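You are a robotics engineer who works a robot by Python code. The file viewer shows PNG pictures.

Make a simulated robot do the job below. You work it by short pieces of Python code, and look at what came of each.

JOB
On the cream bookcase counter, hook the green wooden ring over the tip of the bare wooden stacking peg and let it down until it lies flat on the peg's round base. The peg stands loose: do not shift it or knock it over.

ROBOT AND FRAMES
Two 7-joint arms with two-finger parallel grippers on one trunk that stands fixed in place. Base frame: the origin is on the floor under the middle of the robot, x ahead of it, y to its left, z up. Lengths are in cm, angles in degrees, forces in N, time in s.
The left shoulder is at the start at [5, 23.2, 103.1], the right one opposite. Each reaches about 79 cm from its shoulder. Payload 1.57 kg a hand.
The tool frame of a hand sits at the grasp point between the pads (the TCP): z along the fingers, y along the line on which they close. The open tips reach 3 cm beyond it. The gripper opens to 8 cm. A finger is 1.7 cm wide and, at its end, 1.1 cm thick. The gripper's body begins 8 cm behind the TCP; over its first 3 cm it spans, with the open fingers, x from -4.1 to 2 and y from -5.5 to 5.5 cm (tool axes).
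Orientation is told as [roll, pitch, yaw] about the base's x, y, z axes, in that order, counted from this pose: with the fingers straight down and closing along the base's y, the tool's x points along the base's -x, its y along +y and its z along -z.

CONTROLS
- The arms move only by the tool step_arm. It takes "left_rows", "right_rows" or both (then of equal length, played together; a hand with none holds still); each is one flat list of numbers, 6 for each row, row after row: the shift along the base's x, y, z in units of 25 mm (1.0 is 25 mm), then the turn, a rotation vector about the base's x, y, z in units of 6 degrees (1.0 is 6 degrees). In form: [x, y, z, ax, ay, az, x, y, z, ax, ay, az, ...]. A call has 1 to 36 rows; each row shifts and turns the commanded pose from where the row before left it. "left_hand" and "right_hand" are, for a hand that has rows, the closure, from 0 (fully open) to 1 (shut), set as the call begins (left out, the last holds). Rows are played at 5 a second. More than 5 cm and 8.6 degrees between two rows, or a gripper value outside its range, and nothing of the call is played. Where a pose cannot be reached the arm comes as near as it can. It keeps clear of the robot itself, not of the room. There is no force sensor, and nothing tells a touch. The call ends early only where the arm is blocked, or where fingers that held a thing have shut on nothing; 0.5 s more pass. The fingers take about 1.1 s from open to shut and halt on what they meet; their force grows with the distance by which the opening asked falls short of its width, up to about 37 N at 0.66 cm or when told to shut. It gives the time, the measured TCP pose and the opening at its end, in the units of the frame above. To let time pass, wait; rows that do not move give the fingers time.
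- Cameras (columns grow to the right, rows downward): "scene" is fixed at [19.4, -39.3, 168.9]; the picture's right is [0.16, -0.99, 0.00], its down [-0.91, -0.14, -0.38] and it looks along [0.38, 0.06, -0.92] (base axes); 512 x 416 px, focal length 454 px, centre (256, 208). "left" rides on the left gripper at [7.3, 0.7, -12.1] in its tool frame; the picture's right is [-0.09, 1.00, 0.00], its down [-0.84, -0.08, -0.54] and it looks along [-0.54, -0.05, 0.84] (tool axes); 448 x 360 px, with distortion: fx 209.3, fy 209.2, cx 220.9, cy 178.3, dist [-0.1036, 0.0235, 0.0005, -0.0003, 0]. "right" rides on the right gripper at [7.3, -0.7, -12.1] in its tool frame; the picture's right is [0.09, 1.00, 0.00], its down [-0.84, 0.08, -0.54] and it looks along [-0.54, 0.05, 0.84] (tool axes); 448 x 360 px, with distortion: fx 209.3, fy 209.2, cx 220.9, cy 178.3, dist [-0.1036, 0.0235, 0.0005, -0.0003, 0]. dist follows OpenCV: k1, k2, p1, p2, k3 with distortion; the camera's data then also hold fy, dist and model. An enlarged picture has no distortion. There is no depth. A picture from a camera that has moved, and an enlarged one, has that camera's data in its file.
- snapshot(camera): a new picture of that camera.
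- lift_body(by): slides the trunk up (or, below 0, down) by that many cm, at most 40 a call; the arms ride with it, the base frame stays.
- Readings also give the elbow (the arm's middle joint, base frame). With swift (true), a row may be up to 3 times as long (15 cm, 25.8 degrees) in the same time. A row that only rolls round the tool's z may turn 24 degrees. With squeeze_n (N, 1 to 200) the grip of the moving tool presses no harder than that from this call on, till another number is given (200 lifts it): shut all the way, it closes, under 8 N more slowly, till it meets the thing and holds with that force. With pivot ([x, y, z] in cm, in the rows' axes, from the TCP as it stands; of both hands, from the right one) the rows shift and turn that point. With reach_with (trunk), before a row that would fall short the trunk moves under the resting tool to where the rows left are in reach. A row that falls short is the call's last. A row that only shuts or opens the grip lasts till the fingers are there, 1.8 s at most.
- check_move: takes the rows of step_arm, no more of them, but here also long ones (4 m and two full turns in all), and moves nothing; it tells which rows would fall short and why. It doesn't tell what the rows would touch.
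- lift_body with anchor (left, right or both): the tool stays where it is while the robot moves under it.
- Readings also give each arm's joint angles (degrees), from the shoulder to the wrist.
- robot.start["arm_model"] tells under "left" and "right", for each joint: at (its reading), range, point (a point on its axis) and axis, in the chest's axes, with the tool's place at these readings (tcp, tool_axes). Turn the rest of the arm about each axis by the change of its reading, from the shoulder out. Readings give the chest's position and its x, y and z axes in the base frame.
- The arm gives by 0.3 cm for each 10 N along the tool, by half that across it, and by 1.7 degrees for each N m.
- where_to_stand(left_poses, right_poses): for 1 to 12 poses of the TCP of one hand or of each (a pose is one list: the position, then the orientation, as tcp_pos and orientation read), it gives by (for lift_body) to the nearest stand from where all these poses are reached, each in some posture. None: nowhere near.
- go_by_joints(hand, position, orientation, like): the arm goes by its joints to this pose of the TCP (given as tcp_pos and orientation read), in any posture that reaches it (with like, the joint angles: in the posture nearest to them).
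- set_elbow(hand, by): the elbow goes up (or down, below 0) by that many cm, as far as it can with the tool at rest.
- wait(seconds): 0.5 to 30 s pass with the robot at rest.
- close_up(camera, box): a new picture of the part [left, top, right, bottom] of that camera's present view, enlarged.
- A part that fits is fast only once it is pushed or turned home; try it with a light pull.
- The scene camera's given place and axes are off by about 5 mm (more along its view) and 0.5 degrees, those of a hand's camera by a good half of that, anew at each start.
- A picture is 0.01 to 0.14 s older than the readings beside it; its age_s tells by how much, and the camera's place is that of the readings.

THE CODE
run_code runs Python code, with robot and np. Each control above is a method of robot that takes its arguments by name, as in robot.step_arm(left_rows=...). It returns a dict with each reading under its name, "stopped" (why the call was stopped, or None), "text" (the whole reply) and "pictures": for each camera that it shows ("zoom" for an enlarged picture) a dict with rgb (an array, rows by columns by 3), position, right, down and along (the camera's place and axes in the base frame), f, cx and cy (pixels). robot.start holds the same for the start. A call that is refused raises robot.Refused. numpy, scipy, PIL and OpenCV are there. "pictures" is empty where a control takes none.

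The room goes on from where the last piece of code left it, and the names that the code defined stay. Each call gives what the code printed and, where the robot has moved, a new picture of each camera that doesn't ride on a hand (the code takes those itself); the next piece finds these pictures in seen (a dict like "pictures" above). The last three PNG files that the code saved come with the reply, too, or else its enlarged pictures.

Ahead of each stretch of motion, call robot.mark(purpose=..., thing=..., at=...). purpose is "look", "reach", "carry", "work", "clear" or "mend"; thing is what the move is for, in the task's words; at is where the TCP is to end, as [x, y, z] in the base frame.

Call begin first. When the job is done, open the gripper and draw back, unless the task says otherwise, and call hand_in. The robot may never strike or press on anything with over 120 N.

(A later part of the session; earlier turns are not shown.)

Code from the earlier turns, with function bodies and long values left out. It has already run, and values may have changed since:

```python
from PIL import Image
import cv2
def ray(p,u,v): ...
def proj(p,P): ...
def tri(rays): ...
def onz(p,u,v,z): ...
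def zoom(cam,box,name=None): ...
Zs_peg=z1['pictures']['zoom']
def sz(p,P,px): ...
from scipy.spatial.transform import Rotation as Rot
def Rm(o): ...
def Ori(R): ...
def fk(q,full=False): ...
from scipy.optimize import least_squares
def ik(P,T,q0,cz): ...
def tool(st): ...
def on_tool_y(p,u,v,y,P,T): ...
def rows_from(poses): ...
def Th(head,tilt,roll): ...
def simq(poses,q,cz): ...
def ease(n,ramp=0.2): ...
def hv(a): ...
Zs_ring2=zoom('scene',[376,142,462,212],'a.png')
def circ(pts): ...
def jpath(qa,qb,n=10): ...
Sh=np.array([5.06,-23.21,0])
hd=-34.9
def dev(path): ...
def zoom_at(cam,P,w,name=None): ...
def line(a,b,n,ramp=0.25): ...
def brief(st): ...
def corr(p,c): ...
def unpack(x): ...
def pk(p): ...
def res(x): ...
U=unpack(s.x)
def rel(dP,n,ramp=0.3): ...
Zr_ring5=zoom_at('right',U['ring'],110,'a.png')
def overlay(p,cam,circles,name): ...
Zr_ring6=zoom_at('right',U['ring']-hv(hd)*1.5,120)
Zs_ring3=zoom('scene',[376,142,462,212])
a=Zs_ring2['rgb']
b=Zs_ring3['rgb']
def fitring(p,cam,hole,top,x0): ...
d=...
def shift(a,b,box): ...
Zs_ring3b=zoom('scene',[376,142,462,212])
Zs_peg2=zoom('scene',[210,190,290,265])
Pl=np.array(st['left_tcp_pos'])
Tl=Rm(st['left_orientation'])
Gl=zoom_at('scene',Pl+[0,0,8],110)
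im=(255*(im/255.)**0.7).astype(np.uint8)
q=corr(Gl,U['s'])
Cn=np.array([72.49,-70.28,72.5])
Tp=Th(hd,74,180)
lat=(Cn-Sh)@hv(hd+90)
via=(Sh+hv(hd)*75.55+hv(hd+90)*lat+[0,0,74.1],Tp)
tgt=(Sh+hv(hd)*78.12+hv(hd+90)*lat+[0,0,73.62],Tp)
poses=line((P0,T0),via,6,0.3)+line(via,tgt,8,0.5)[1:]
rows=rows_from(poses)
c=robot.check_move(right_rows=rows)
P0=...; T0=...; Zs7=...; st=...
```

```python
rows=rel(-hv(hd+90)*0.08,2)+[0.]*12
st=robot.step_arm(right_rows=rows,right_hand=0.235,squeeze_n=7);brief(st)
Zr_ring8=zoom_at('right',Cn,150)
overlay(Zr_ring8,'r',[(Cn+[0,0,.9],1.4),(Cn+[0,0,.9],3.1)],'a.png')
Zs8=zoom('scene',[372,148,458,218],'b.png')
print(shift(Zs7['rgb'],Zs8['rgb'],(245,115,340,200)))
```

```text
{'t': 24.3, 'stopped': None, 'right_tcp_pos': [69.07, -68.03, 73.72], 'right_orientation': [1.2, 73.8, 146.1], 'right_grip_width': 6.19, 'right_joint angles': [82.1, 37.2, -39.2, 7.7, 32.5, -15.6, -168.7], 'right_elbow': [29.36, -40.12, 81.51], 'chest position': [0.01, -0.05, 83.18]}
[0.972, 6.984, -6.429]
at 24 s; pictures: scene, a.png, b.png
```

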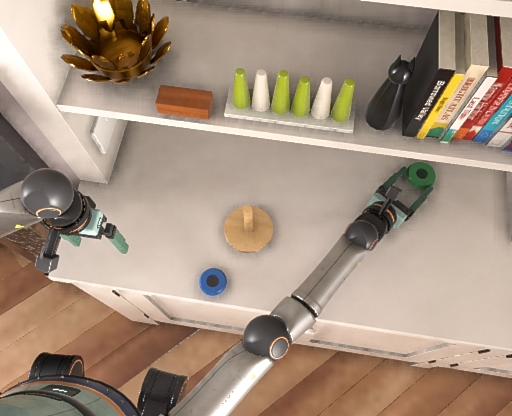

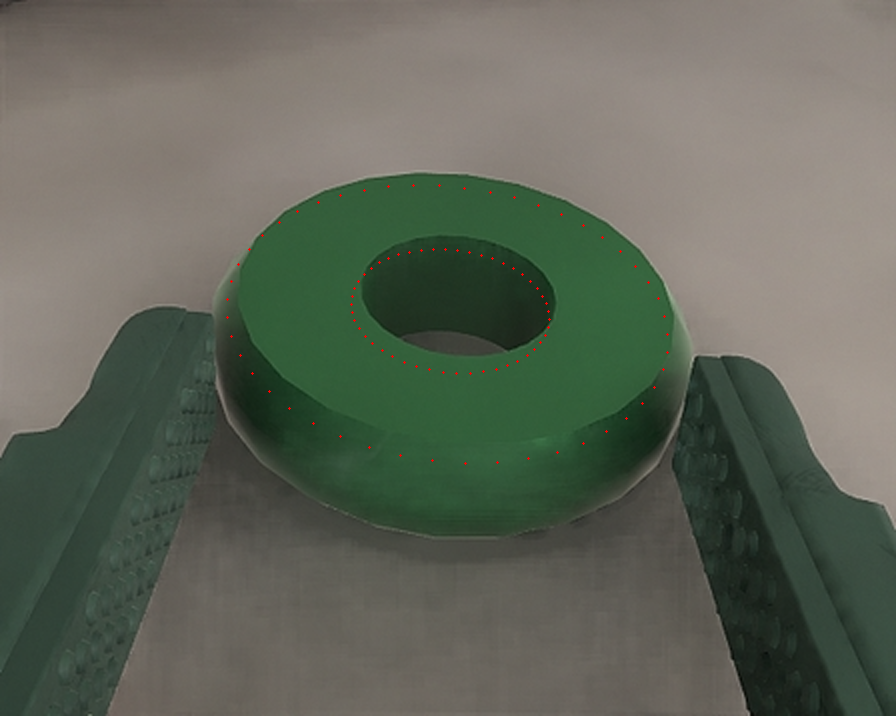

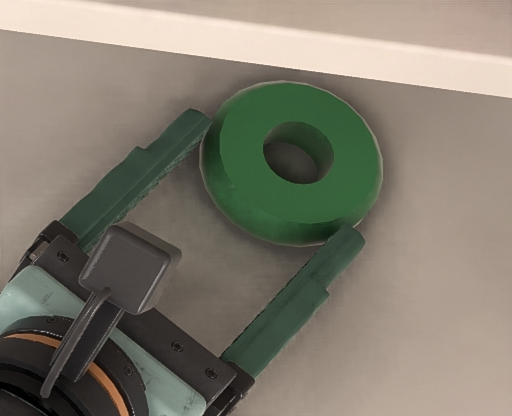

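```python
print(fitring(Zr_ring8,'r',np.array([(361,288),(556,301),(446,236),(470,356)])/2,np.array([(238,285),(673,325),(430,173),(490,441)])/2,U['ring']))
robot.mark(purpose='work',thing='green wooden ring',at=[float(x) for x in tool(st)[0]-hv(hd)*7])
st=robot.step_arm(right_rows=rel(-hv(hd)*1.2,5,0.5));brief(st)
Zs9=zoom('scene',[372,148,458,218],'b.png')
Zr_ring9=zoom_at('right',Cn,150,'a.png')
```

```text
(array([ 72.76, -70.6 ,  73.38]), np.float64(0.02857773714375389))
{'t': 25.6, 'stopped': None, 'right_tcp_pos': [68.16, -67.3, 73.63], 'right_orientation': [1.4, 73.8, 146.2], 'right_grip_width': 6.19, 'right_joint angles': [71.5, 45.3, -39.8, 30.7, 22.4, -25.6, -149.9], 'right_elbow': [25.78, -43.46, 77.71], 'chest position': [0.01, -0.05, 83.13]}
at 26 s; pictures: scene, b.png, a.png
```

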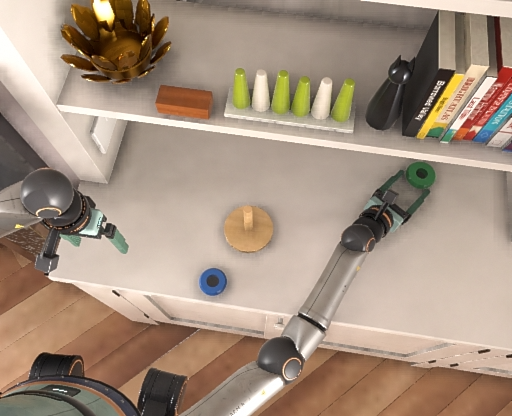

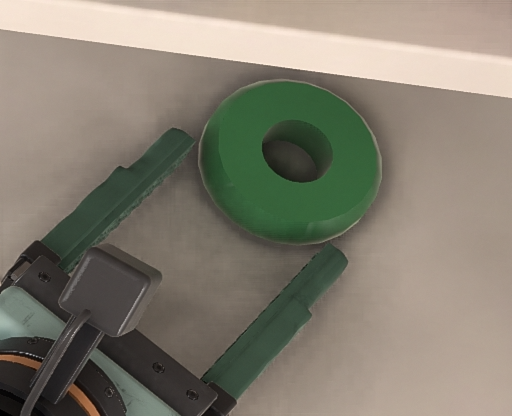

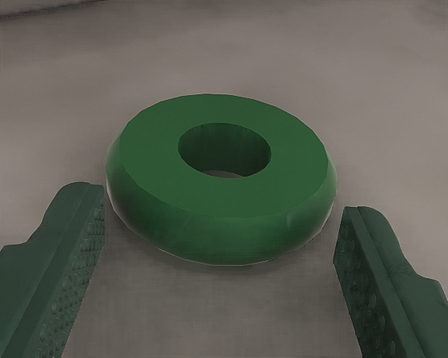

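```python
def crop(p,box,k=6,g=0.6):
    l_,t_,r_,b_=box
    im=cv2.resize(p['rgb'][t_:b_,l_:r_],None,fx=k,fy=k,interpolation=cv2.INTER_CUBIC)
    return (255*(im/255.)**g).astype(np.uint8)
def avgzoom(cam,box,n=6):
    ps=[zoom(cam,box) for _ in range(n)];p=dict(ps[0]);p['rgb']=np.mean([x['rgb'] for x in ps],0).round().astype(np.uint8);return p
Zs9=avgzoom('scene',[372,148,458,218])
Image.fromarray(crop(Zs9,(150,70,390,290),5)).save('a.png')
HL=avgzoom('right',[150,120,225,180]);HR=avgzoom('right',[222,124,297,184])
Image.fromarray(crop(HL,(0,0,448,358),2)).save('b.png');Image.fromarray(crop(HR,(0,0,448,358),2)).save('c.png')
st9=st
```

```text
at 26 s; pictures: a.png, b.png, c.png
```

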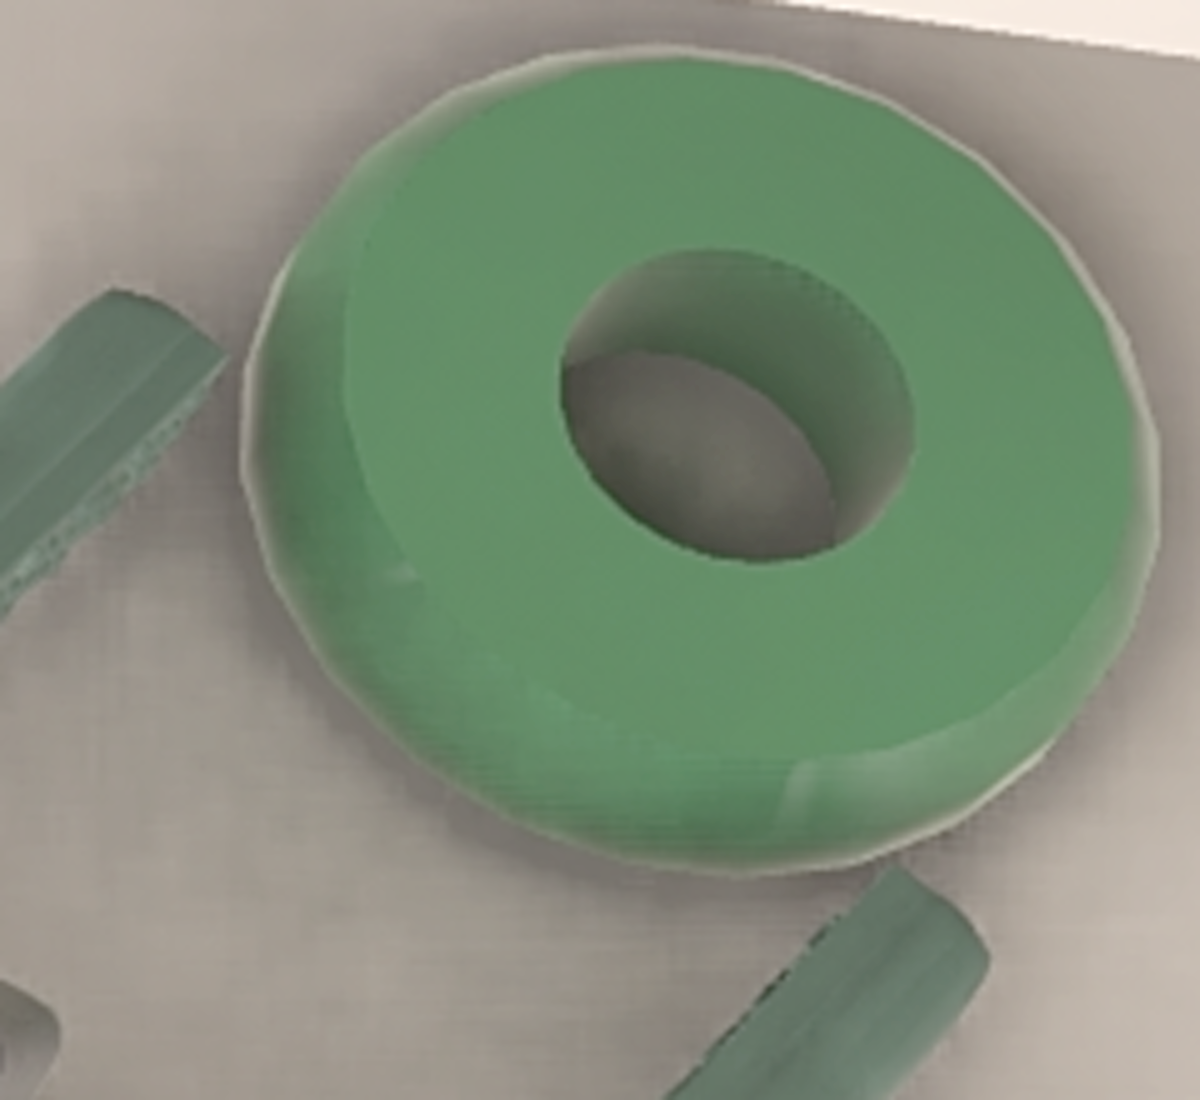

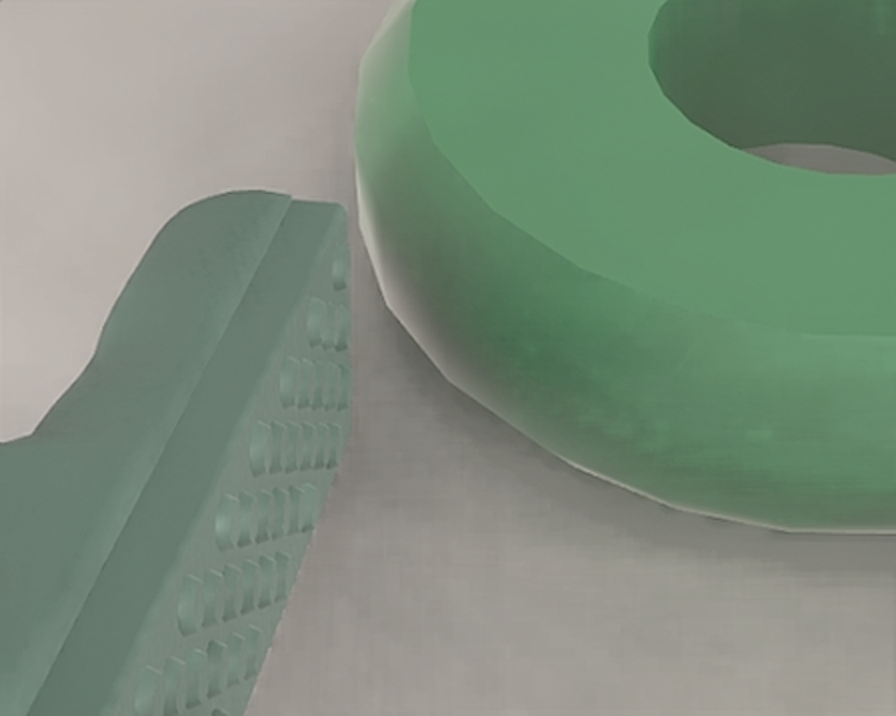

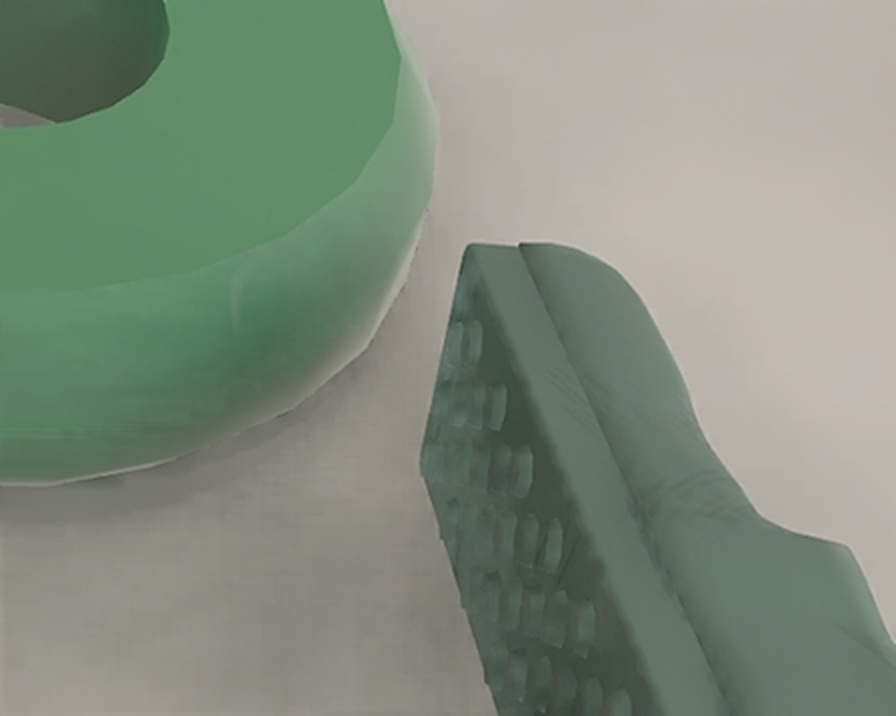

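```python
def s9(u,v): return ((u+.5)/5-.5+150,(v+.5)/5-.5+70)
qs=corr(Zs9,U['s']);P9,T9=tool(st9)
cl,e=tri([ray(qs,*s9(229,356)),ray(corr(HL,U['r']),345/2,204/2)]);print(cl,e,T9.T@(cl-P9))
cr,e=tri([ray(qs,*s9(897,863)),ray(corr(HR,U['r']),468/2,243/2)]);print(cr,e,T9.T@(cr-P9),np.linalg.norm(cl-cr))
ll=on_tool_y(corr(HL,U['r']),351/2,435/2,(T9.T@(cl-P9))[1],P9,T9);lr=on_tool_y(corr(HR,U['r']),420/2,462/2,(T9.T@(cr-P9))[1],P9,T9);print(ll,lr)
def fitring2(views,x0):
    def f(x): return [np.linalg.norm((onz(q,a,b,x[2])-x[:3])[:2])-x[3+k] for q,h,t in views for k,pts in enumerate((h,t)) for a,b in pts]
    s=least_squares(f,np.r_[x0,1.4,3.1]);return s.x,np.abs(s.fun).max()
V=[(qs,[s9(*p) for p in [(559,385),(916,425),(712,247),(762,564)]],[s9(*p) for p in [(345,370),(1136,455),(690,57),(790,758)]]),
   (corr(Zr_ring9,U['r']),[(178,146),(271.5,153),(220,122.5),(229,177.5)],[(120,140),(328,160),(214,94),(240,217)]),
   (corr(HL,U['r']),np.array([(648,48),(860,175),(735,147)])/2,np.array([(409,60),(495,208),(580,267),(820,334)])/2),
   (corr(HR,U['r']),np.array([(170,32),(20,127),(110,107)])/2,np.array([(402,58),(356,184),(290,235),(60,290)])/2)]
X,e=fitring2(V,U['ring']);print(X,e,(X[:3]-Sh)@hv(hd),(X[:3]-Sh)@hv(hd+90))
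print('ring top minus upper corner',X[2]-(cl[2]+cr[2])/2)
```

```text
[ 72.57 -66.48  73.53] [np.float64(0.07058924573347529), np.float64(0.07058924573344882)] [ 0.8  -3.21  3.03]
[ 68.91 -71.85  73.48] [np.float64(0.02588630518968681), np.float64(0.02588630518968473)] [0.74 3.28 3.15] 6.4966026041136775
[-0.74 -3.21  2.69] [-0.94  3.28  3.09]
[ 72.94 -70.62  73.18   1.42   3.16] 0.08724641373238029 82.7942915649539 -0.04988385088431007
ring top minus upper corner -0.3258690208424184
at 26 s; pictures: none, as the robot has not moved
```

```python
Ctop=np.array([72.9,-70.6,73.23]);ShZ=np.array([5.05,-23.22,83.12])
def hookpose(side,tilt,roll,zc,L=58.03):
    # side=+1: right finger (tool +y); corner is the pad's lower tip corner
    T=Th(hd+side*9.8,tilt,180-side*roll)
    k=np.array([-.85,side*4.05,3.])
    def P(r_): return Ctop*[1,1,0]+[0,0,zc]-hv(hd)*r_+hv(hd+90)*side*0.45-T@k
    r_=least_squares(lambda r_:np.linalg.norm(P(r_[0])-21*T[:,2]-ShZ)-L,[1.]).x[0]
    return P(r_),T,r_
qc=np.array(st['right_joint angles'])
for side in (1,-1):
    P,T,r_=hookpose(side,78,3,72.85)
    print(side,P,r_,'other tip z',(P+T@[-.85,-side*5.1,3])[2],'body',[(P+T@[-4.1,y,-8])[2].round(2) for y in (-1.5,1.5)],ik(P,T,qc,83.12))
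    Ph,_,rh_=hookpose(side,78,3,73.9)
    P0,T0=tool(st)
    print(robot.check_move(right_rows=rows_from([(P0,T0),(P0+[0,0,2],T0),(Ph,T),(P,T),(P-hv(hd)*7,T)]))['text'])
```

```text
1 [ 71.36 -64.64  74.1 ] 1.216165956935602 other tip z 72.38159054621502 body [np.float64(71.68), np.float64(71.83)] (array([  85.16,   44.03,  -93.74,   20.08,   84.63,   -6.33, -172.  ]), np.float64(0.3244925654406598))
right hand would fall short: row 2, 3, 4 (row 2: joint 7 at its end (1 is at the shoulder); short by 0.8 cm and 2.0 degrees; another posture of the arm reaches the last pose; with reach_with the robot looks for a place from which the rows are in reach)
-1 [ 66.78 -71.21  74.1 ] 1.2168431001603415 other tip z 72.38159054621502 body [np.float64(71.83), np.float64(71.68)] (array([  79.72,   39.26,  -45.63,   11.06,    0.81,  -17.42, -124.75]), np.float64(0.008912071790954866))
every row is in reach
at 26 s; pictures: scene
```

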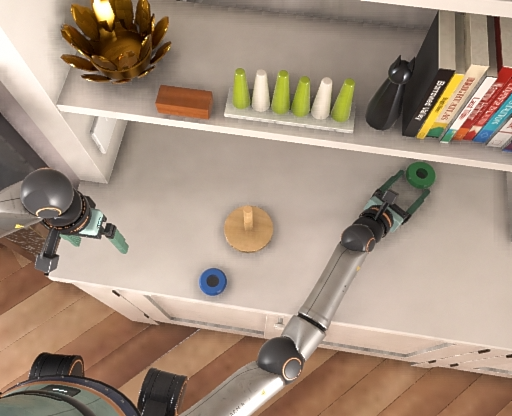

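```python
from scipy.interpolate import PchipInterpolator
def spline(keys,ts,n,ramp=0.2):
    T_0=keys[0][1]
    Y=np.array([np.r_[p,Rot.from_matrix(t@T_0.T).as_rotvec()] for p,t in keys])
    f=PchipInterpolator(np.array(ts,float)/ts[-1],Y)
    return [(y[:3],Rot.from_rotvec(y[3:]).as_matrix()@T_0) for y in f(ease(n,ramp))]
P0,T0=tool(st)
Pk,Tk,r_=hookpose(-1,78,3,72.85,58.07)
Ph,_,_=hookpose(-1,78,3,74.1,58.0)
poses=spline([(P0,T0),(P0+[0,0,1.9]-hv(hd+90)*0.5,T0),(Ph,Tk),(Pk,Tk)],[0,2.5,7,10],16)
print(np.array([np.r_[(p+t@[-.85,-4.05,3]-Ctop)@np.stack([hv(hd),hv(hd+90),[0,0,1]],1)] for p,t in poses]))
rows=rows_from(poses);c=robot.check_move(right_rows=rows);print(c['text'])
if 'every row' in c['text']:
    robot.mark(purpose='mend',thing='green wooden ring',at=[float(x) for x in Pk])
    st=robot.step_arm(right_rows=rows,right_hand=0,squeeze_n=200);brief(st)
    print(Pk,fk(np.array(st['right_joint angles']))[0]+st['chest position'])
    Zs10=zoom('scene',[372,148,458,218],'b.png')
    Zr10=zoom_at('right',Ctop,130,'a.png')
    print(shift(Zs9['rgb'],Zs10['rgb'],(270,72,390,150)))
```

```text
[[-3.11  4.02 -1.28]
 [-3.12  4.02 -1.15]
 [-3.14  3.98 -0.76]
 [-3.14  3.88 -0.14]
 [-3.13  3.7   0.45]
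 [-3.1   3.46  0.62]
 [-2.87  2.91  0.66]
 [-2.44  2.05  0.73]
 [-1.94  1.08  0.81]
 [-1.49  0.21  0.87]
 [-1.21 -0.35  0.89]
 [-1.16 -0.45  0.82]
 [-1.17 -0.45  0.59]
 [-1.17 -0.45  0.23]
 [-1.17 -0.45 -0.1 ]
 [-1.18 -0.45 -0.31]
 [-1.18 -0.45 -0.38]]
every row is in reach
{'t': 28.9, 'stopped': None, 'right_tcp_pos': [66.77, -71.19, 74.49], 'right_orientation': [-16.0, 77.8, 119.3], 'right_grip_width': 8.01, 'right_joint angles': [78.6, 39.7, -40.5, 13.0, -1.2, -17.9, -126.8], 'right_elbow': [28.23, -41.14, 80.01], 'chest position': [-0.02, -0.03, 83.14]}
[ 66.81 -71.23  74.1 ] [ 66.8  -71.2   74.38]
[0.993, -0.256, -0.102]
at 29 s; pictures: scene, b.png, a.png
```

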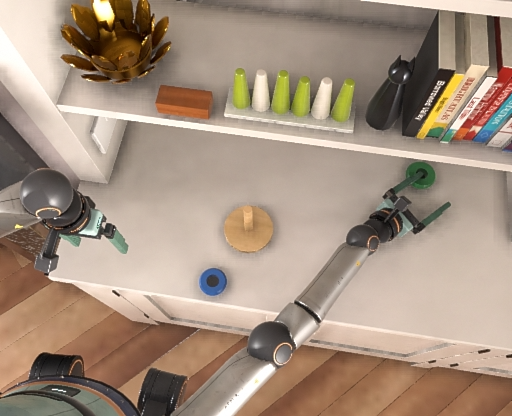

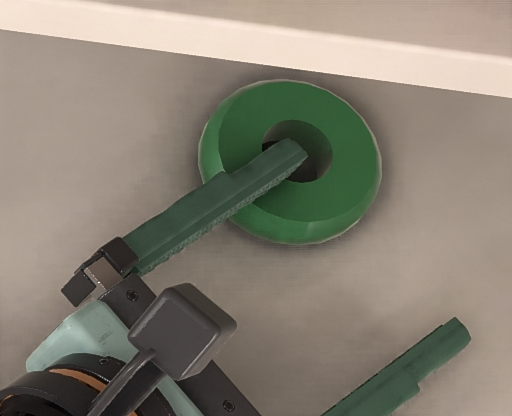

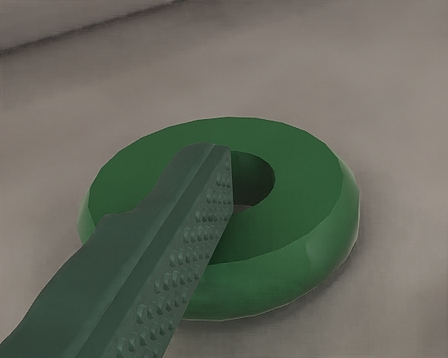

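```python
st=robot.step_arm(right_rows=rel(-hv(hd)*0.9,4,0.5));brief(st)
Zs11=zoom('scene',[372,148,458,218],'b.png')
Zr11=zoom_at('right',Ctop-hv(hd)*.9,130,'a.png')
```

```text
{'t': 29.8, 'stopped': None, 'right_tcp_pos': [66.11, -70.79, 74.3], 'right_orientation': [-16.4, 78.0, 118.9], 'right_grip_width': 8.02, 'right_joint angles': [71.4, 44.9, -39.0, 27.8, 0.2, -25.3, -124.7], 'right_elbow': [26.38, -43.04, 77.64], 'chest position': [-0.01, -0.03, 83.14]}
at 30 s; pictures: scene, b.png, a.png
```

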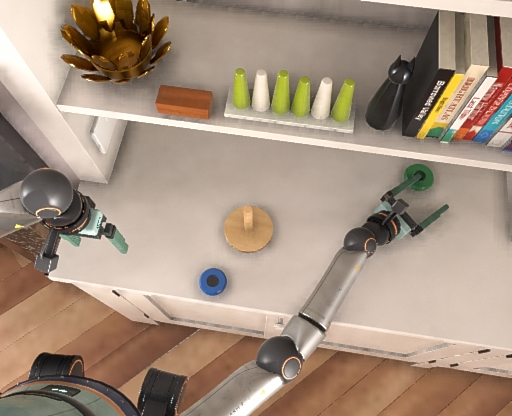

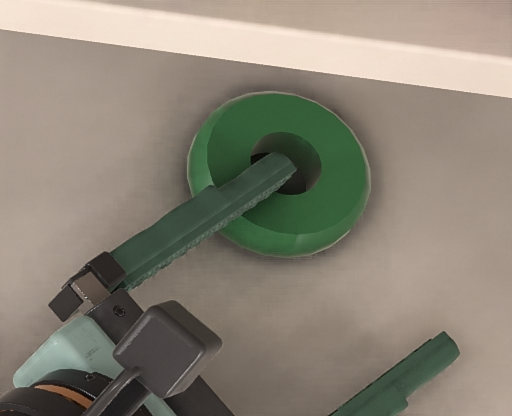

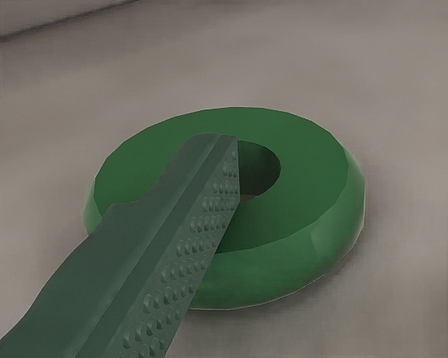

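```python
k=np.array([-.85,-4.05,3.]);K0=Pk-hv(hd)*.9+Tk@k
poses=[]
for s_ in ease(12,0.3):
    T=Th(hd-9.8,78-11*s_,183);poses.append((K0-hv(hd)*5.5*s_-T@k,T))
rows=rows_from(poses);c=robot.check_move(right_rows=rows);print(c['text'])
if 'every row' in c['text']:
    robot.mark(purpose='work',thing='green wooden ring',at=[float(x) for x in poses[-1][0]])
    st=robot.step_arm(right_rows=rows);brief(st);print(poses[-1][0])
    cmd=poses[-1]
    Cd=Ctop-hv(hd)*6.3
    Zs12=zoom_at('scene',Cd,86,'b.png')
    Zr12=zoom_at('right',Cd,130)
    overlay(Zr12,'r',[(Cd,1.42),(Cd,3.15)],'a.png')
```

```text
every row is in reach
{'t': 32.5, 'stopped': None, 'right_tcp_pos': [61.9, -67.71, 74.88], 'right_orientation': [-8.7, 67.3, 126.4], 'right_grip_width': 8.02, 'right_joint angles': [62.3, 56.7, -37.0, 56.4, 18.8, -49.5, -132.1], 'right_elbow': [21.16, -46.98, 76.43], 'chest position': [-0.01, -0.03, 83.14]}
[ 61.77 -67.77  74.61]
at 32 s; pictures: scene, b.png, a.png
```

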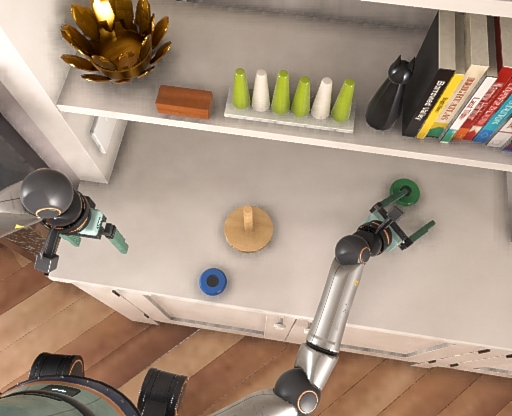

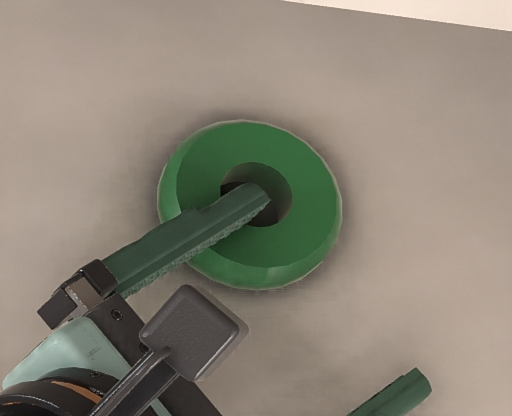

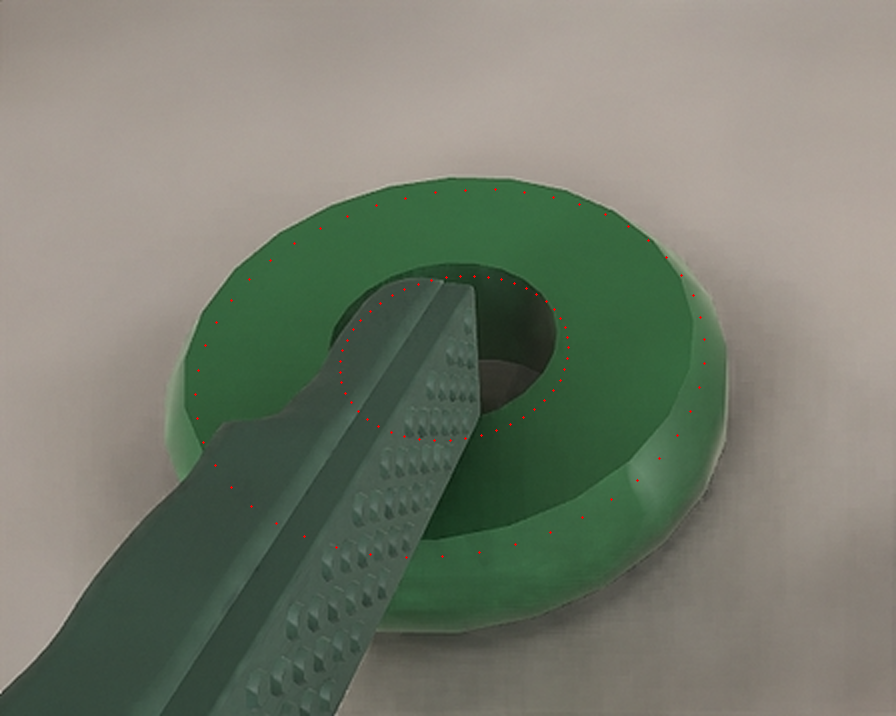

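```python
V=[(corr(Zs12,U['s']),[(220.5,190),(291.5,198),(252,162),(261,226.5)],[(177,186),(335,201),(246,122),(266,267)]),
   (corr(Zr12,U['r']),np.array([(557,332),(462,263),(331,347),(500,410)])/2,np.array([(184,390),(694,318),(480,178),(440,539)])/2)]
X,e=fitring2(V,Cd);print(X,e)
Cg=np.r_[X[:2],72.33]
Tg=Th(hd,65,180)
Pg=Cg+hv(hd)*0.85+[0,0,0.13]-3*Tg[:,2]
Pa=Pg+[0,0,2.3]-hv(hd)*0.5
poses=spline([cmd,(cmd[0]+[0,0,1.2],cmd[1]),(Pa,Tg)],[0,2,7],11,0.3)
print(np.array([np.r_[(p+t@[-.85,-4.05,3]-X[:3])@np.stack([hv(hd),hv(hd+90),[0,0,1]],1)] for p,t in poses]))
rows=rows_from(poses);c=robot.check_move(right_rows=rows+rel(Pg-Pa,3));print(c['text'])
if 'every row' in c['text']:
    robot.mark(purpose='reach',thing='green wooden ring',at=[float(x) for x in Pg])
    st=robot.step_arm(right_rows=rows);brief(st);print(Pa);cmd=poses[-1]
    Zs13=zoom_at('scene',Cd,86,'b.png')
    Zr13=zoom_at('right',Cd,150)
    overlay(Zr13,'r',[(X[:3],1.42),(X[:3],3.15)],'a.png')
```

```text
[ 67.61 -66.9   73.65   1.37   3.06] 0.05717274725533761
[[-1.12 -0.45 -0.8 ]
 [-1.12 -0.45 -0.69]
 [-1.12 -0.45 -0.37]
 [-1.12 -0.45  0.12]
 [-1.12 -0.45  0.42]
 [-1.06 -0.21  0.47]
 [-0.91  0.37  0.49]
 [-0.7   1.22  0.48]
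 [-0.43  2.3   0.44]
 [-0.21  3.24  0.39]
 [-0.06  3.84  0.35]
 [-0.01  4.05  0.34]]
every row is in reach
{'t': 34.9, 'stopped': None, 'right_tcp_pos': [65.54, -65.6, 76.12], 'right_orientation': [-0.4, 65.4, 145.0], 'right_grip_width': 8.02, 'right_joint angles': [70.6, 51.7, -38.8, 46.1, 30.9, -44.2, -153.6], 'right_elbow': [23.81, -45.5, 78.16], 'chest position': [0.01, -0.05, 83.13]}
[ 65.66 -65.55  76.03]
at 35 s; pictures: scene, b.png, a.png
```

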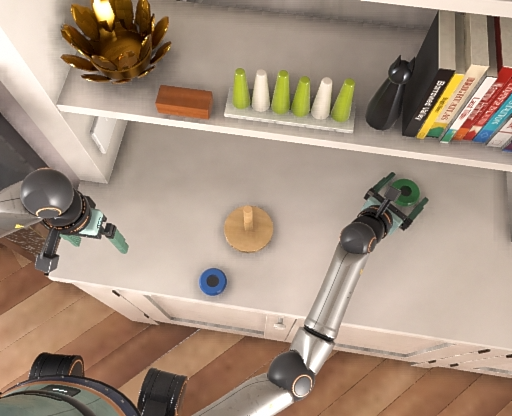

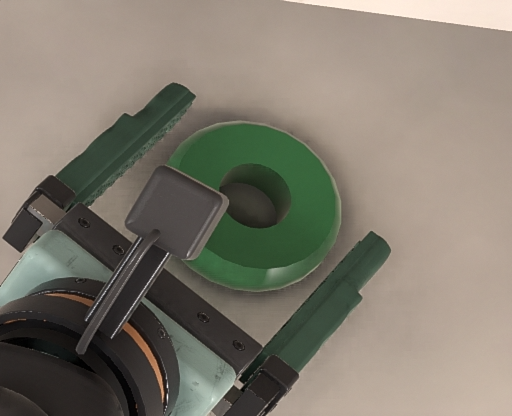

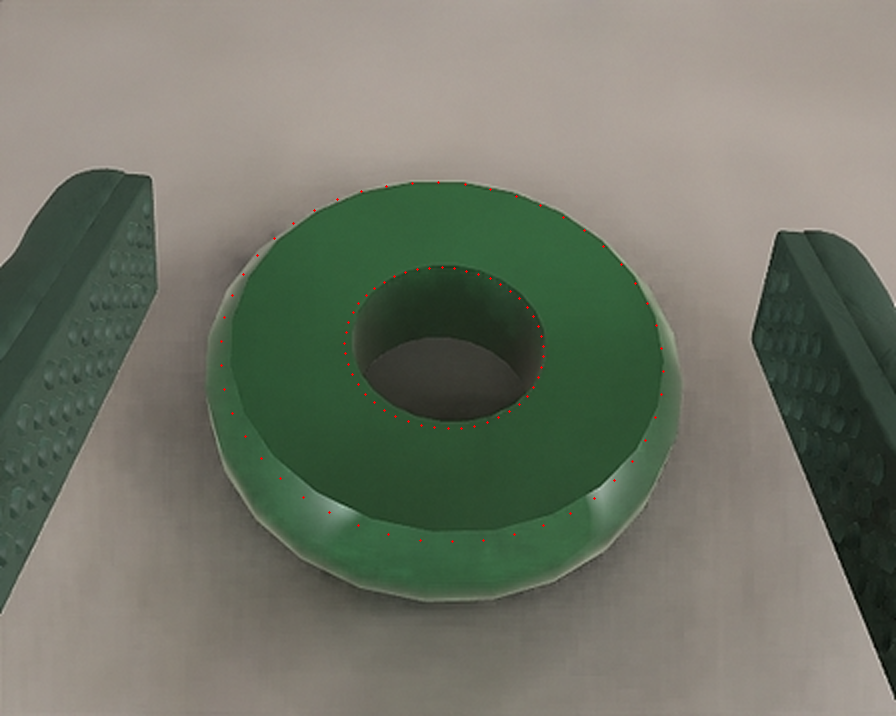

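```python
h13=np.array([(351,342),(543,349),(444,265),(449,422)])/2;t13=np.array([(230,350),(663,358),(440,181),(455,531)])/2
print(fitring(Zr13,'r',h13,t13,Cd))
q=corr(Zr13,U['r'])
cc,e=circ([onz(q,a,b,73.27) for a,b in t13]);print(cc,e)
P0,T0=tool(st)
Cg=np.r_[cc[:2],72.37]
Pg=Cg+hv(hd)*0.9+[0,0,0.10]-3*Tg[:,2]
print(Pg-P0,(Pg-P0)@hv(hd),(Pg-P0)@hv(hd+90))
rows=rel(Pg-P0,6,0.5)
st=robot.step_arm(right_rows=rows);brief(st);print(Pg)
Zs14=zoom_at('scene',Cd,86,'b.png')
Zr14=zoom_at('right',Cd,160)
overlay(Zr14,'r',[(Cg+[0,0,.9],1.4),(Cg+[0,0,.9],3.12)],'a.png')
P0,T0=tool(st);print(T0.T@(Cg-P0))
```

```text
(array([ 67.68, -67.02,  73.59]), np.float64(0.031052035332180372))
[ 67.87 -67.18   3.17] 0.004895203654134317
[ 0.84 -0.54 -2.38] 0.9998077729352987 0.03512400957194594
{'t': 36.4, 'stopped': None, 'right_tcp_pos': [66.57, -66.13, 73.81], 'right_orientation': [-0.4, 65.5, 144.8], 'right_grip_width': 8.02, 'right_joint angles': [70.7, 49.1, -39.2, 39.9, 30.7, -39.5, -154.8], 'right_elbow': [24.69, -44.61, 78.0], 'chest position': [0.01, -0.05, 83.13]}
[ 66.38 -66.14  73.74]
[-0.62  0.13  2.12]
at 36 s; pictures: scene, b.png, a.png
```

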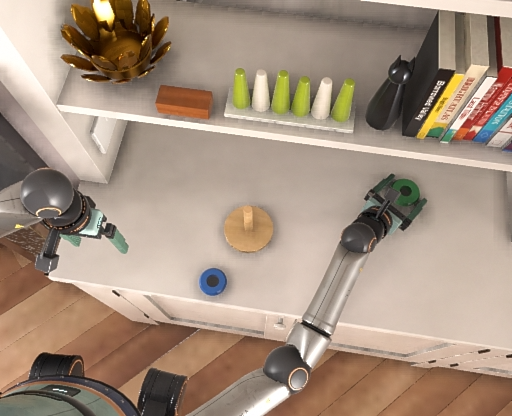

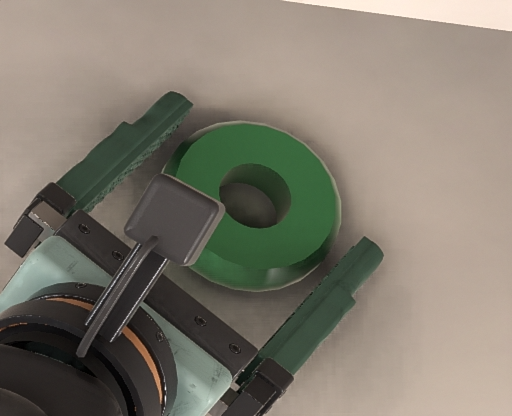

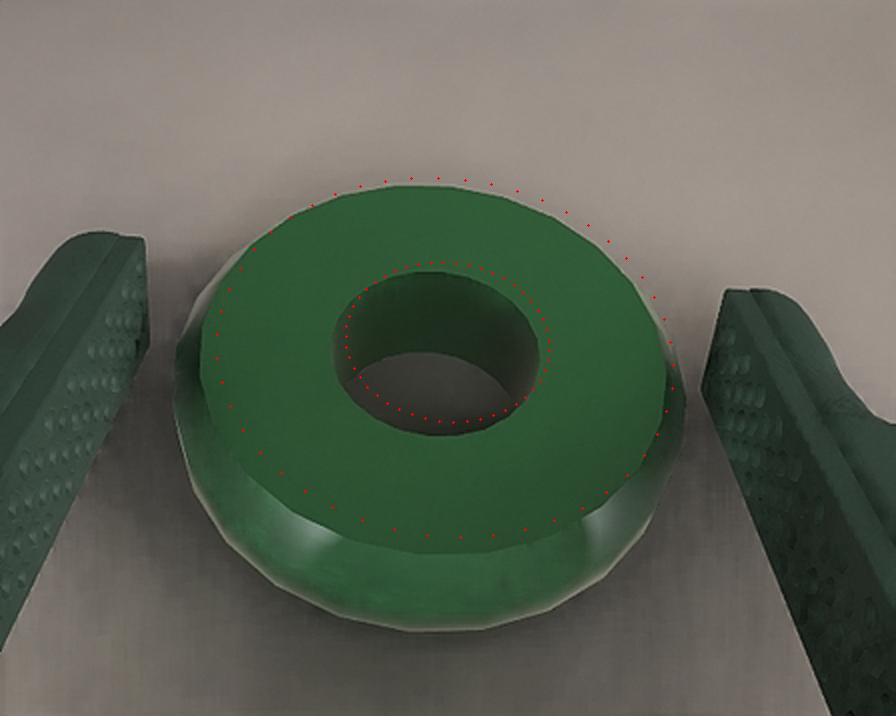

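```python
h14=np.array([(332,346),(540,358),(430,271),(440,436)])/2;t14=np.array([(200,355),(667,375),(425,185),(450,554)])/2
q=corr(Zr14,U['r'])
for z in (73.25,73.4,73.55):
    cc,e=circ([onz(q,a,b,z) for a,b in t14]);print(z,cc,e,T0.T@(np.r_[cc[:2],z-.9]-P0))
```

```text
73.25 [ 67.79 -66.95   3.17] 0.006090502323458313 [-0.72 -0.02  1.95]
73.4 [ 67.69 -66.88   3.13] 0.006014629051939391 [-0.63 -0.02  1.77]
73.55 [ 67.6  -66.81   3.09] 0.005938755784886229 [-0.55 -0.03  1.6 ]
at 36 s; pictures: none, as the robot has not moved
```

```python
st=robot.step_arm(right_rows=rel(-hv(hd)*0.4+[0,0,-0.03],2))
st=robot.step_arm(right_rows=[0.]*6,right_hand=1,squeeze_n=28);brief(st)
stg=st
Zs15=zoom_at('scene',Cd,86,'b.png')
BOX=[140,100,300,228]
Zr15=zoom('right',BOX);Image.fromarray(crop(Zr15,(0,0,448,358),2,0.8)).save('a.png')
P0,T0=tool(st)
peg=np.array([53.15,-32.5,84.06])
for H in (0,15,30):
    T1=Th(H,65.4,180);P1=peg+[0,0,3.5]-T1@[-.5,0,2.2]
    poses=spline([(P0,T0),(P0+[0,0,4]-hv(hd)*1,T0),((P0+P1)/2+[-1,0,7],Th((H+hd)/2,65.4,180)),(P1,T1)],[0,4,22,40],24)
    poses+=line((P1,T1),(P1-[0,0,13.7],T1),6)[1:]
    print(H,robot.check_move(right_rows=rows_from(poses))['text'])
    print(simq(poses,np.array(st['right_joint angles']),83.1)[::5].round(0))
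```

```text
{'t': 38.0, 'stopped': None, 'right_tcp_pos': [66.05, -65.91, 73.78], 'right_orientation': [-1.2, 65.1, 144.1], 'right_grip_width': 6.9, 'right_joint angles': [69.6, 50.1, -38.9, 42.2, 30.9, -40.6, -153.7], 'right_elbow': [24.26, -44.82, 77.87], 'chest position': [0.01, -0.05, 83.13]}
0 every row is in reach
[[  70.   50.  -39.   43.   31.  -41. -154.    0.   24.  -45.   78.   50.  -55.   83.]
 [  72.   53.  -38.   51.   32.  -49. -153.    0.   23.  -46.   79.   49.  -54.   88.]
 [  70.   63.  -36.   80.   41.  -66. -151.    0.   19.  -49.   80.   43.  -48.   95.]
 [  68.   68.  -33.  102.   49.  -73. -146.    0.   17.  -50.   80.   38.  -41.   97.]
 [  68.   68.  -32.  116.   54.  -78. -140.    0.   17.  -50.   80.   33.  -35.   98.]
 [  67.   67.  -33.  121.   54.  -79. -138.    0.   17.  -50.   80.   32.  -32.   97.]
 [  45.   77.  -38.  128.   35.  -58. -122.    0.   12.  -52.   79.   32.  -32.   84.]]
15 every row is in reach
[[  70.   50.  -39.   43.   31.  -41. -154.    0.   24.  -45.   78.   50.  -55.   83.]
 [  72.   53.  -38.   51.   32.  -49. -154.    0.   23.  -46.   79.   49.  -54.   88.]
 [  70.   65.  -35.   79.   46.  -63. -156.    0.   18.  -49.   80.   43.  -49.   95.]
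 [  66.   72.  -31.   98.   61.  -66. -157.    0.   15.  -51.   81.   37.  -44.   97.]
 [  64.   74.  -29.  111.   72.  -65. -158.    0.   14.  -51.   81.   34.  -40.   98.]
 [  62.   75.  -29.  115.   74.  -63. -157.    0.   14.  -51.   81.   33.  -38.   97.]
 [  42.   86.  -38.  122.   57.  -35. -144.    0.    9.  -52.   82.   33.  -38.   84.]]
30 right hand would fall short: row 18, 19, 20, 22 (row 18: joint 7 at its end (1 is at the shoulder); short by 1.8 cm and 4.0 degrees; another posture of the arm reaches the last pose; with reach_with the robot looks for a place from which the rows are in reach)
[[  70.   50.  -39.   43.   31.  -41. -154.    0.   24.  -45.   78.   50.  -55.   83.]
 [  72.   53.  -38.   51.   32.  -49. -154.    0.   23.  -46.   79.   49.  -54.   88.]
 [  69.   66.  -34.   77.   52.  -61. -163.    0.   18.  -50.   80.   42.  -51.   95.]
 [  66.   74.  -32.   93.   75.  -61. -172.    0.   14.  -51.   81.   37.  -48.   97.]
 [  83.   80.  -54.  106.   90.  -54. -172.    2.   12.  -52.   84.   35.  -42.   98.]
 [  70.   78.  -39.  111.   90.  -56. -172.    3.   12.  -52.   82.   34.  -40.   97.]
 [ 146.   85. -147.  116.   85.  -21. -172.    2.    9.  -52.   85.   34.  -40.   84.]]
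at 38 s; pictures: scene, b.png, a.png
```

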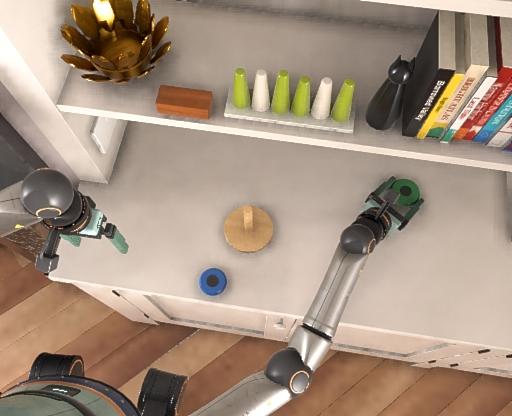

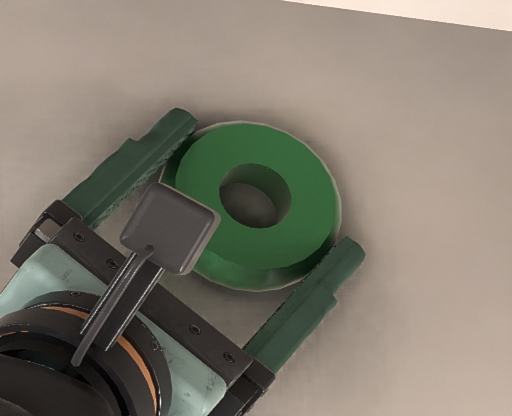

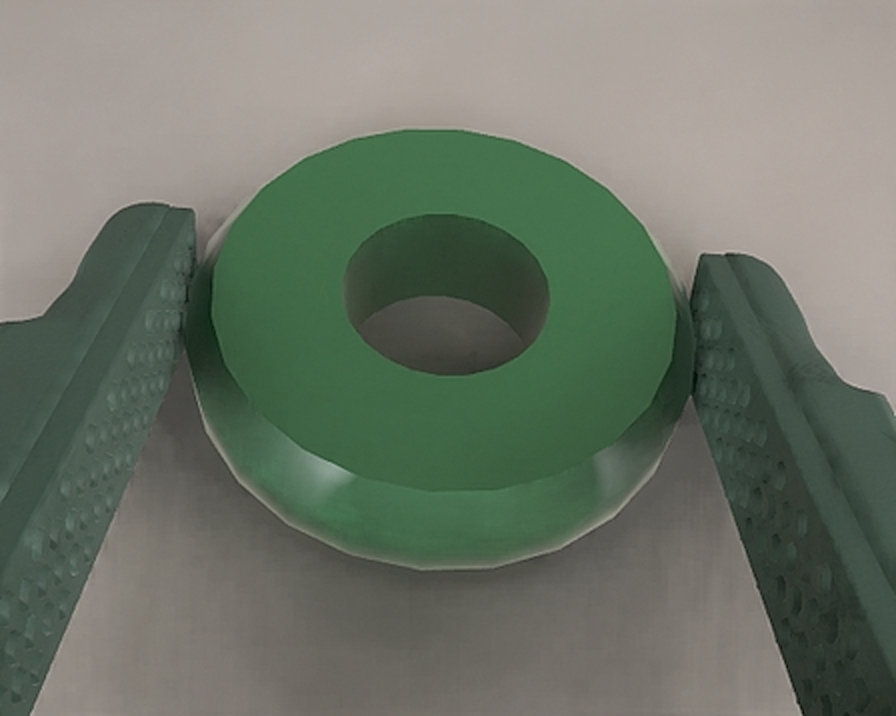

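```python
h15=np.array([(344,292),(550,300),(444,213),(450,376)])/2;t15=np.array([(212,300),(677,312),(440,128),(455,491)])/2
q=corr(Zr15,U['r']);P0,T0=tool(st)
for z in (73.25,73.4,73.55):
    cc,e=circ([onz(q,a,b,z) for a,b in t15]);print(z,cc,T0.T@(np.r_[cc[:2],z-.9]-P0))
cc,e=circ([onz(q,a,b,73.4) for a,b in t15]);c_tool=T0.T@(np.r_[cc[:2],72.5]-P0);n_tool=T0.T@[0,0,1]
H=8
def Rz(a): return Rot.from_euler('z',a,degrees=True).as_matrix()
T1=Rz(H-hd)@T0;P1=peg+[2.3,-0.8,4.2]-T1@c_tool
poses=spline([(P0,T0),(P0+[0,0,4]-hv(hd)*1,T0),((P0+P1)/2+[-1,0,6.3],Rz((H-hd)/2)@T0),(P1,T1)],[0,4.5,23,41],26,0.3)
rows=rows_from(poses);c=robot.check_move(right_rows=rows);print(c['text'])
print(np.array([p+t@c_tool for p,t in poses])[::2])
if 'every row' in c['text']:
    robot.mark(purpose='carry',thing='green wooden ring',at=[float(x) for x in np.r_[peg[:2],73.9]-T1@c_tool])
    st=robot.step_arm(right_rows=rows);brief(st);print(P1)
    Zr16=zoom('right',BOX)
    Zr16b=zoom('right',[120,100,330,268]);Image.fromarray(crop(Zr16b,(0,0,448,358),2,0.8)).save('a.png')
    Zs16=zoom_at('scene',peg,100,'b.png')
    Zl16=zoom_at('left',peg,140,'c.png')
```

```text
73.25 [ 67.77 -66.99   3.15] [-0.45 -0.08  2.44]
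73.4 [ 67.67 -66.91   3.12] [-0.36 -0.09  2.26]
73.55 [ 67.57 -66.83   3.08] [-0.28 -0.1   2.08]
every row is in reach
[[ 67.67 -66.91  72.5 ]
 [ 67.58 -66.9   73.05]
 [ 67.29 -66.72  74.69]
 [ 66.68 -66.17  77.  ]
 [ 65.54 -64.01  79.9 ]
 [ 63.98 -59.9   82.89]
 [ 62.31 -54.99  85.26]
 [ 60.77 -50.35  86.64]
 [ 59.39 -46.24  87.28]
 [ 58.05 -42.06  87.79]
 [ 56.89 -38.26  88.1 ]
 [ 56.08 -35.51  88.23]
 [ 55.61 -33.86  88.26]
 [ 55.45 -33.3   88.26]]
{'t': 43.6, 'stopped': None, 'right_tcp_pos': [53.65, -33.72, 89.59], 'right_orientation': [-0.7, 65.3, -172.3], 'right_grip_width': 6.9, 'right_joint angles': [68.3, 66.7, -31.0, 111.4, 64.0, -71.5, -152.3], 'right_elbow': [17.21, -49.72, 80.17], 'chest position': [0.01, -0.05, 83.13]}
[ 53.59 -33.67  89.54]
at 44 s; pictures: scene, a.png, b.png, c.png
```

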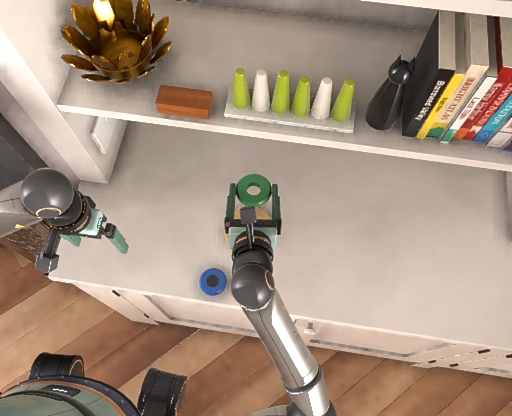

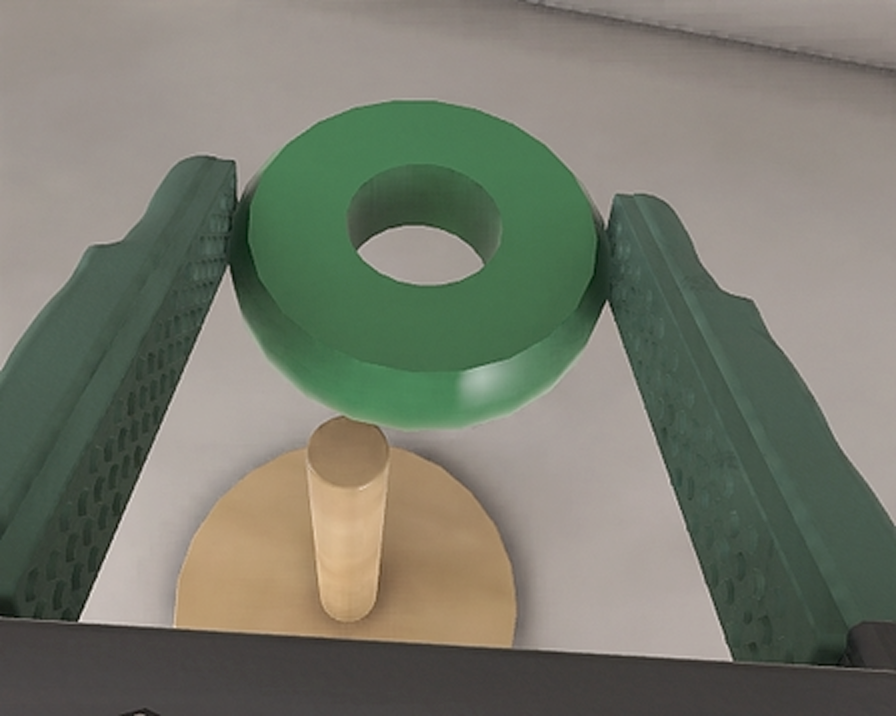

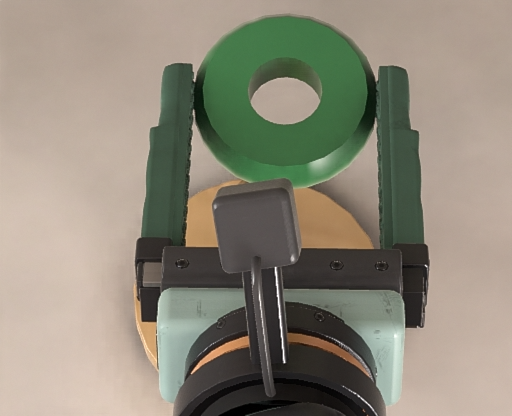

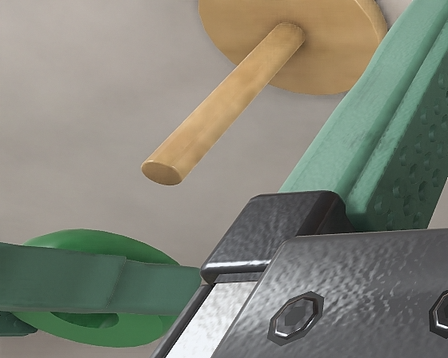

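```python
Image.fromarray(np.hstack([Zr15['rgb'],Zr16['rgb']])).save('a.png')
qr=corr(Zr16b,U['r']);qs=corr(Zs16,U['s']);ql=corr(Zl16,U['l']);P0,T0=tool(st)
tipr=np.array([(306,452),(390,455),(348,489),(335,418)])/2
tp,e=tri([ray(qr,348/2,452.5/2),ray(ql,161,173),ray(corr(Zs_peg,U['s']),244,106)]);print('tip',tp,e)
print('tip by right',circ([onz(qr,a,b,84.06) for a,b in tipr]),'by scene',onz(corr(Zs_peg,U['s']),244,106,84.06),'by left',onz(ql,161,173,84.06))
print('base by right',circ([onz(qr,a/2,b/2,72.98) for a,b in [(175,615),(205,520),(270,461),(440,464),(490,520),(517,615)]]))
hr=np.array([(347,222),(502,228),(422,163),(427,286)])/2;tr=np.array([(248,228),(598,238),(420,99),(430,372)])/2
hs=[(248,91),(322,91),(285,57),(286,125)];ts=[(203.5,91),(367,91),(285,15),(286,166)]
print('two view',fitring2([(qr,hr,tr),(qs,hs,ts)],P0+T0@c_tool+[0,0,.9]))
Cm=P0+T0@c_tool;print('model',Cm,T0@n_tool)
print('right',circ([onz(qr,a,b,Cm[2]+.9) for a,b in tr]),'scene',circ([onz(qs,a,b,Cm[2]+.9) for a,b in ts]))
overlay(Zl16,'l',[(Cm+[0,0,.9],1.4),(Cm+[0,0,.9],3.12),(peg,.87)],'b.png')
```

```text
tip [ 53.09 -32.55  84.13] [np.float64(0.007167993068831987), np.float64(0.03571950921831499), np.float64(0.03936799508856012)]
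tip by right (array([ 53.14, -32.54,   0.88]), np.float64(0.025393908810603993)) by scene [ 53.16 -32.53  84.06] by left [ 53.13 -32.65  84.06]
base by right (array([ 53.18, -32.58,   5.46]), np.float64(0.07572544310749052))
two view (array([ 55.54, -33.37,  89.16,   1.4 ,   3.12]), np.float64(0.052779823531104775))
model [ 55.52 -33.35  88.32] [-0.  0.  1.]
right (array([ 55.5 , -33.38,   3.11]), np.float64(0.0016323909061957131)) scene (array([ 55.54, -33.37,   3.11]), np.float64(0.027074333200450607))
at 44 s; pictures: a.png, b.png
```

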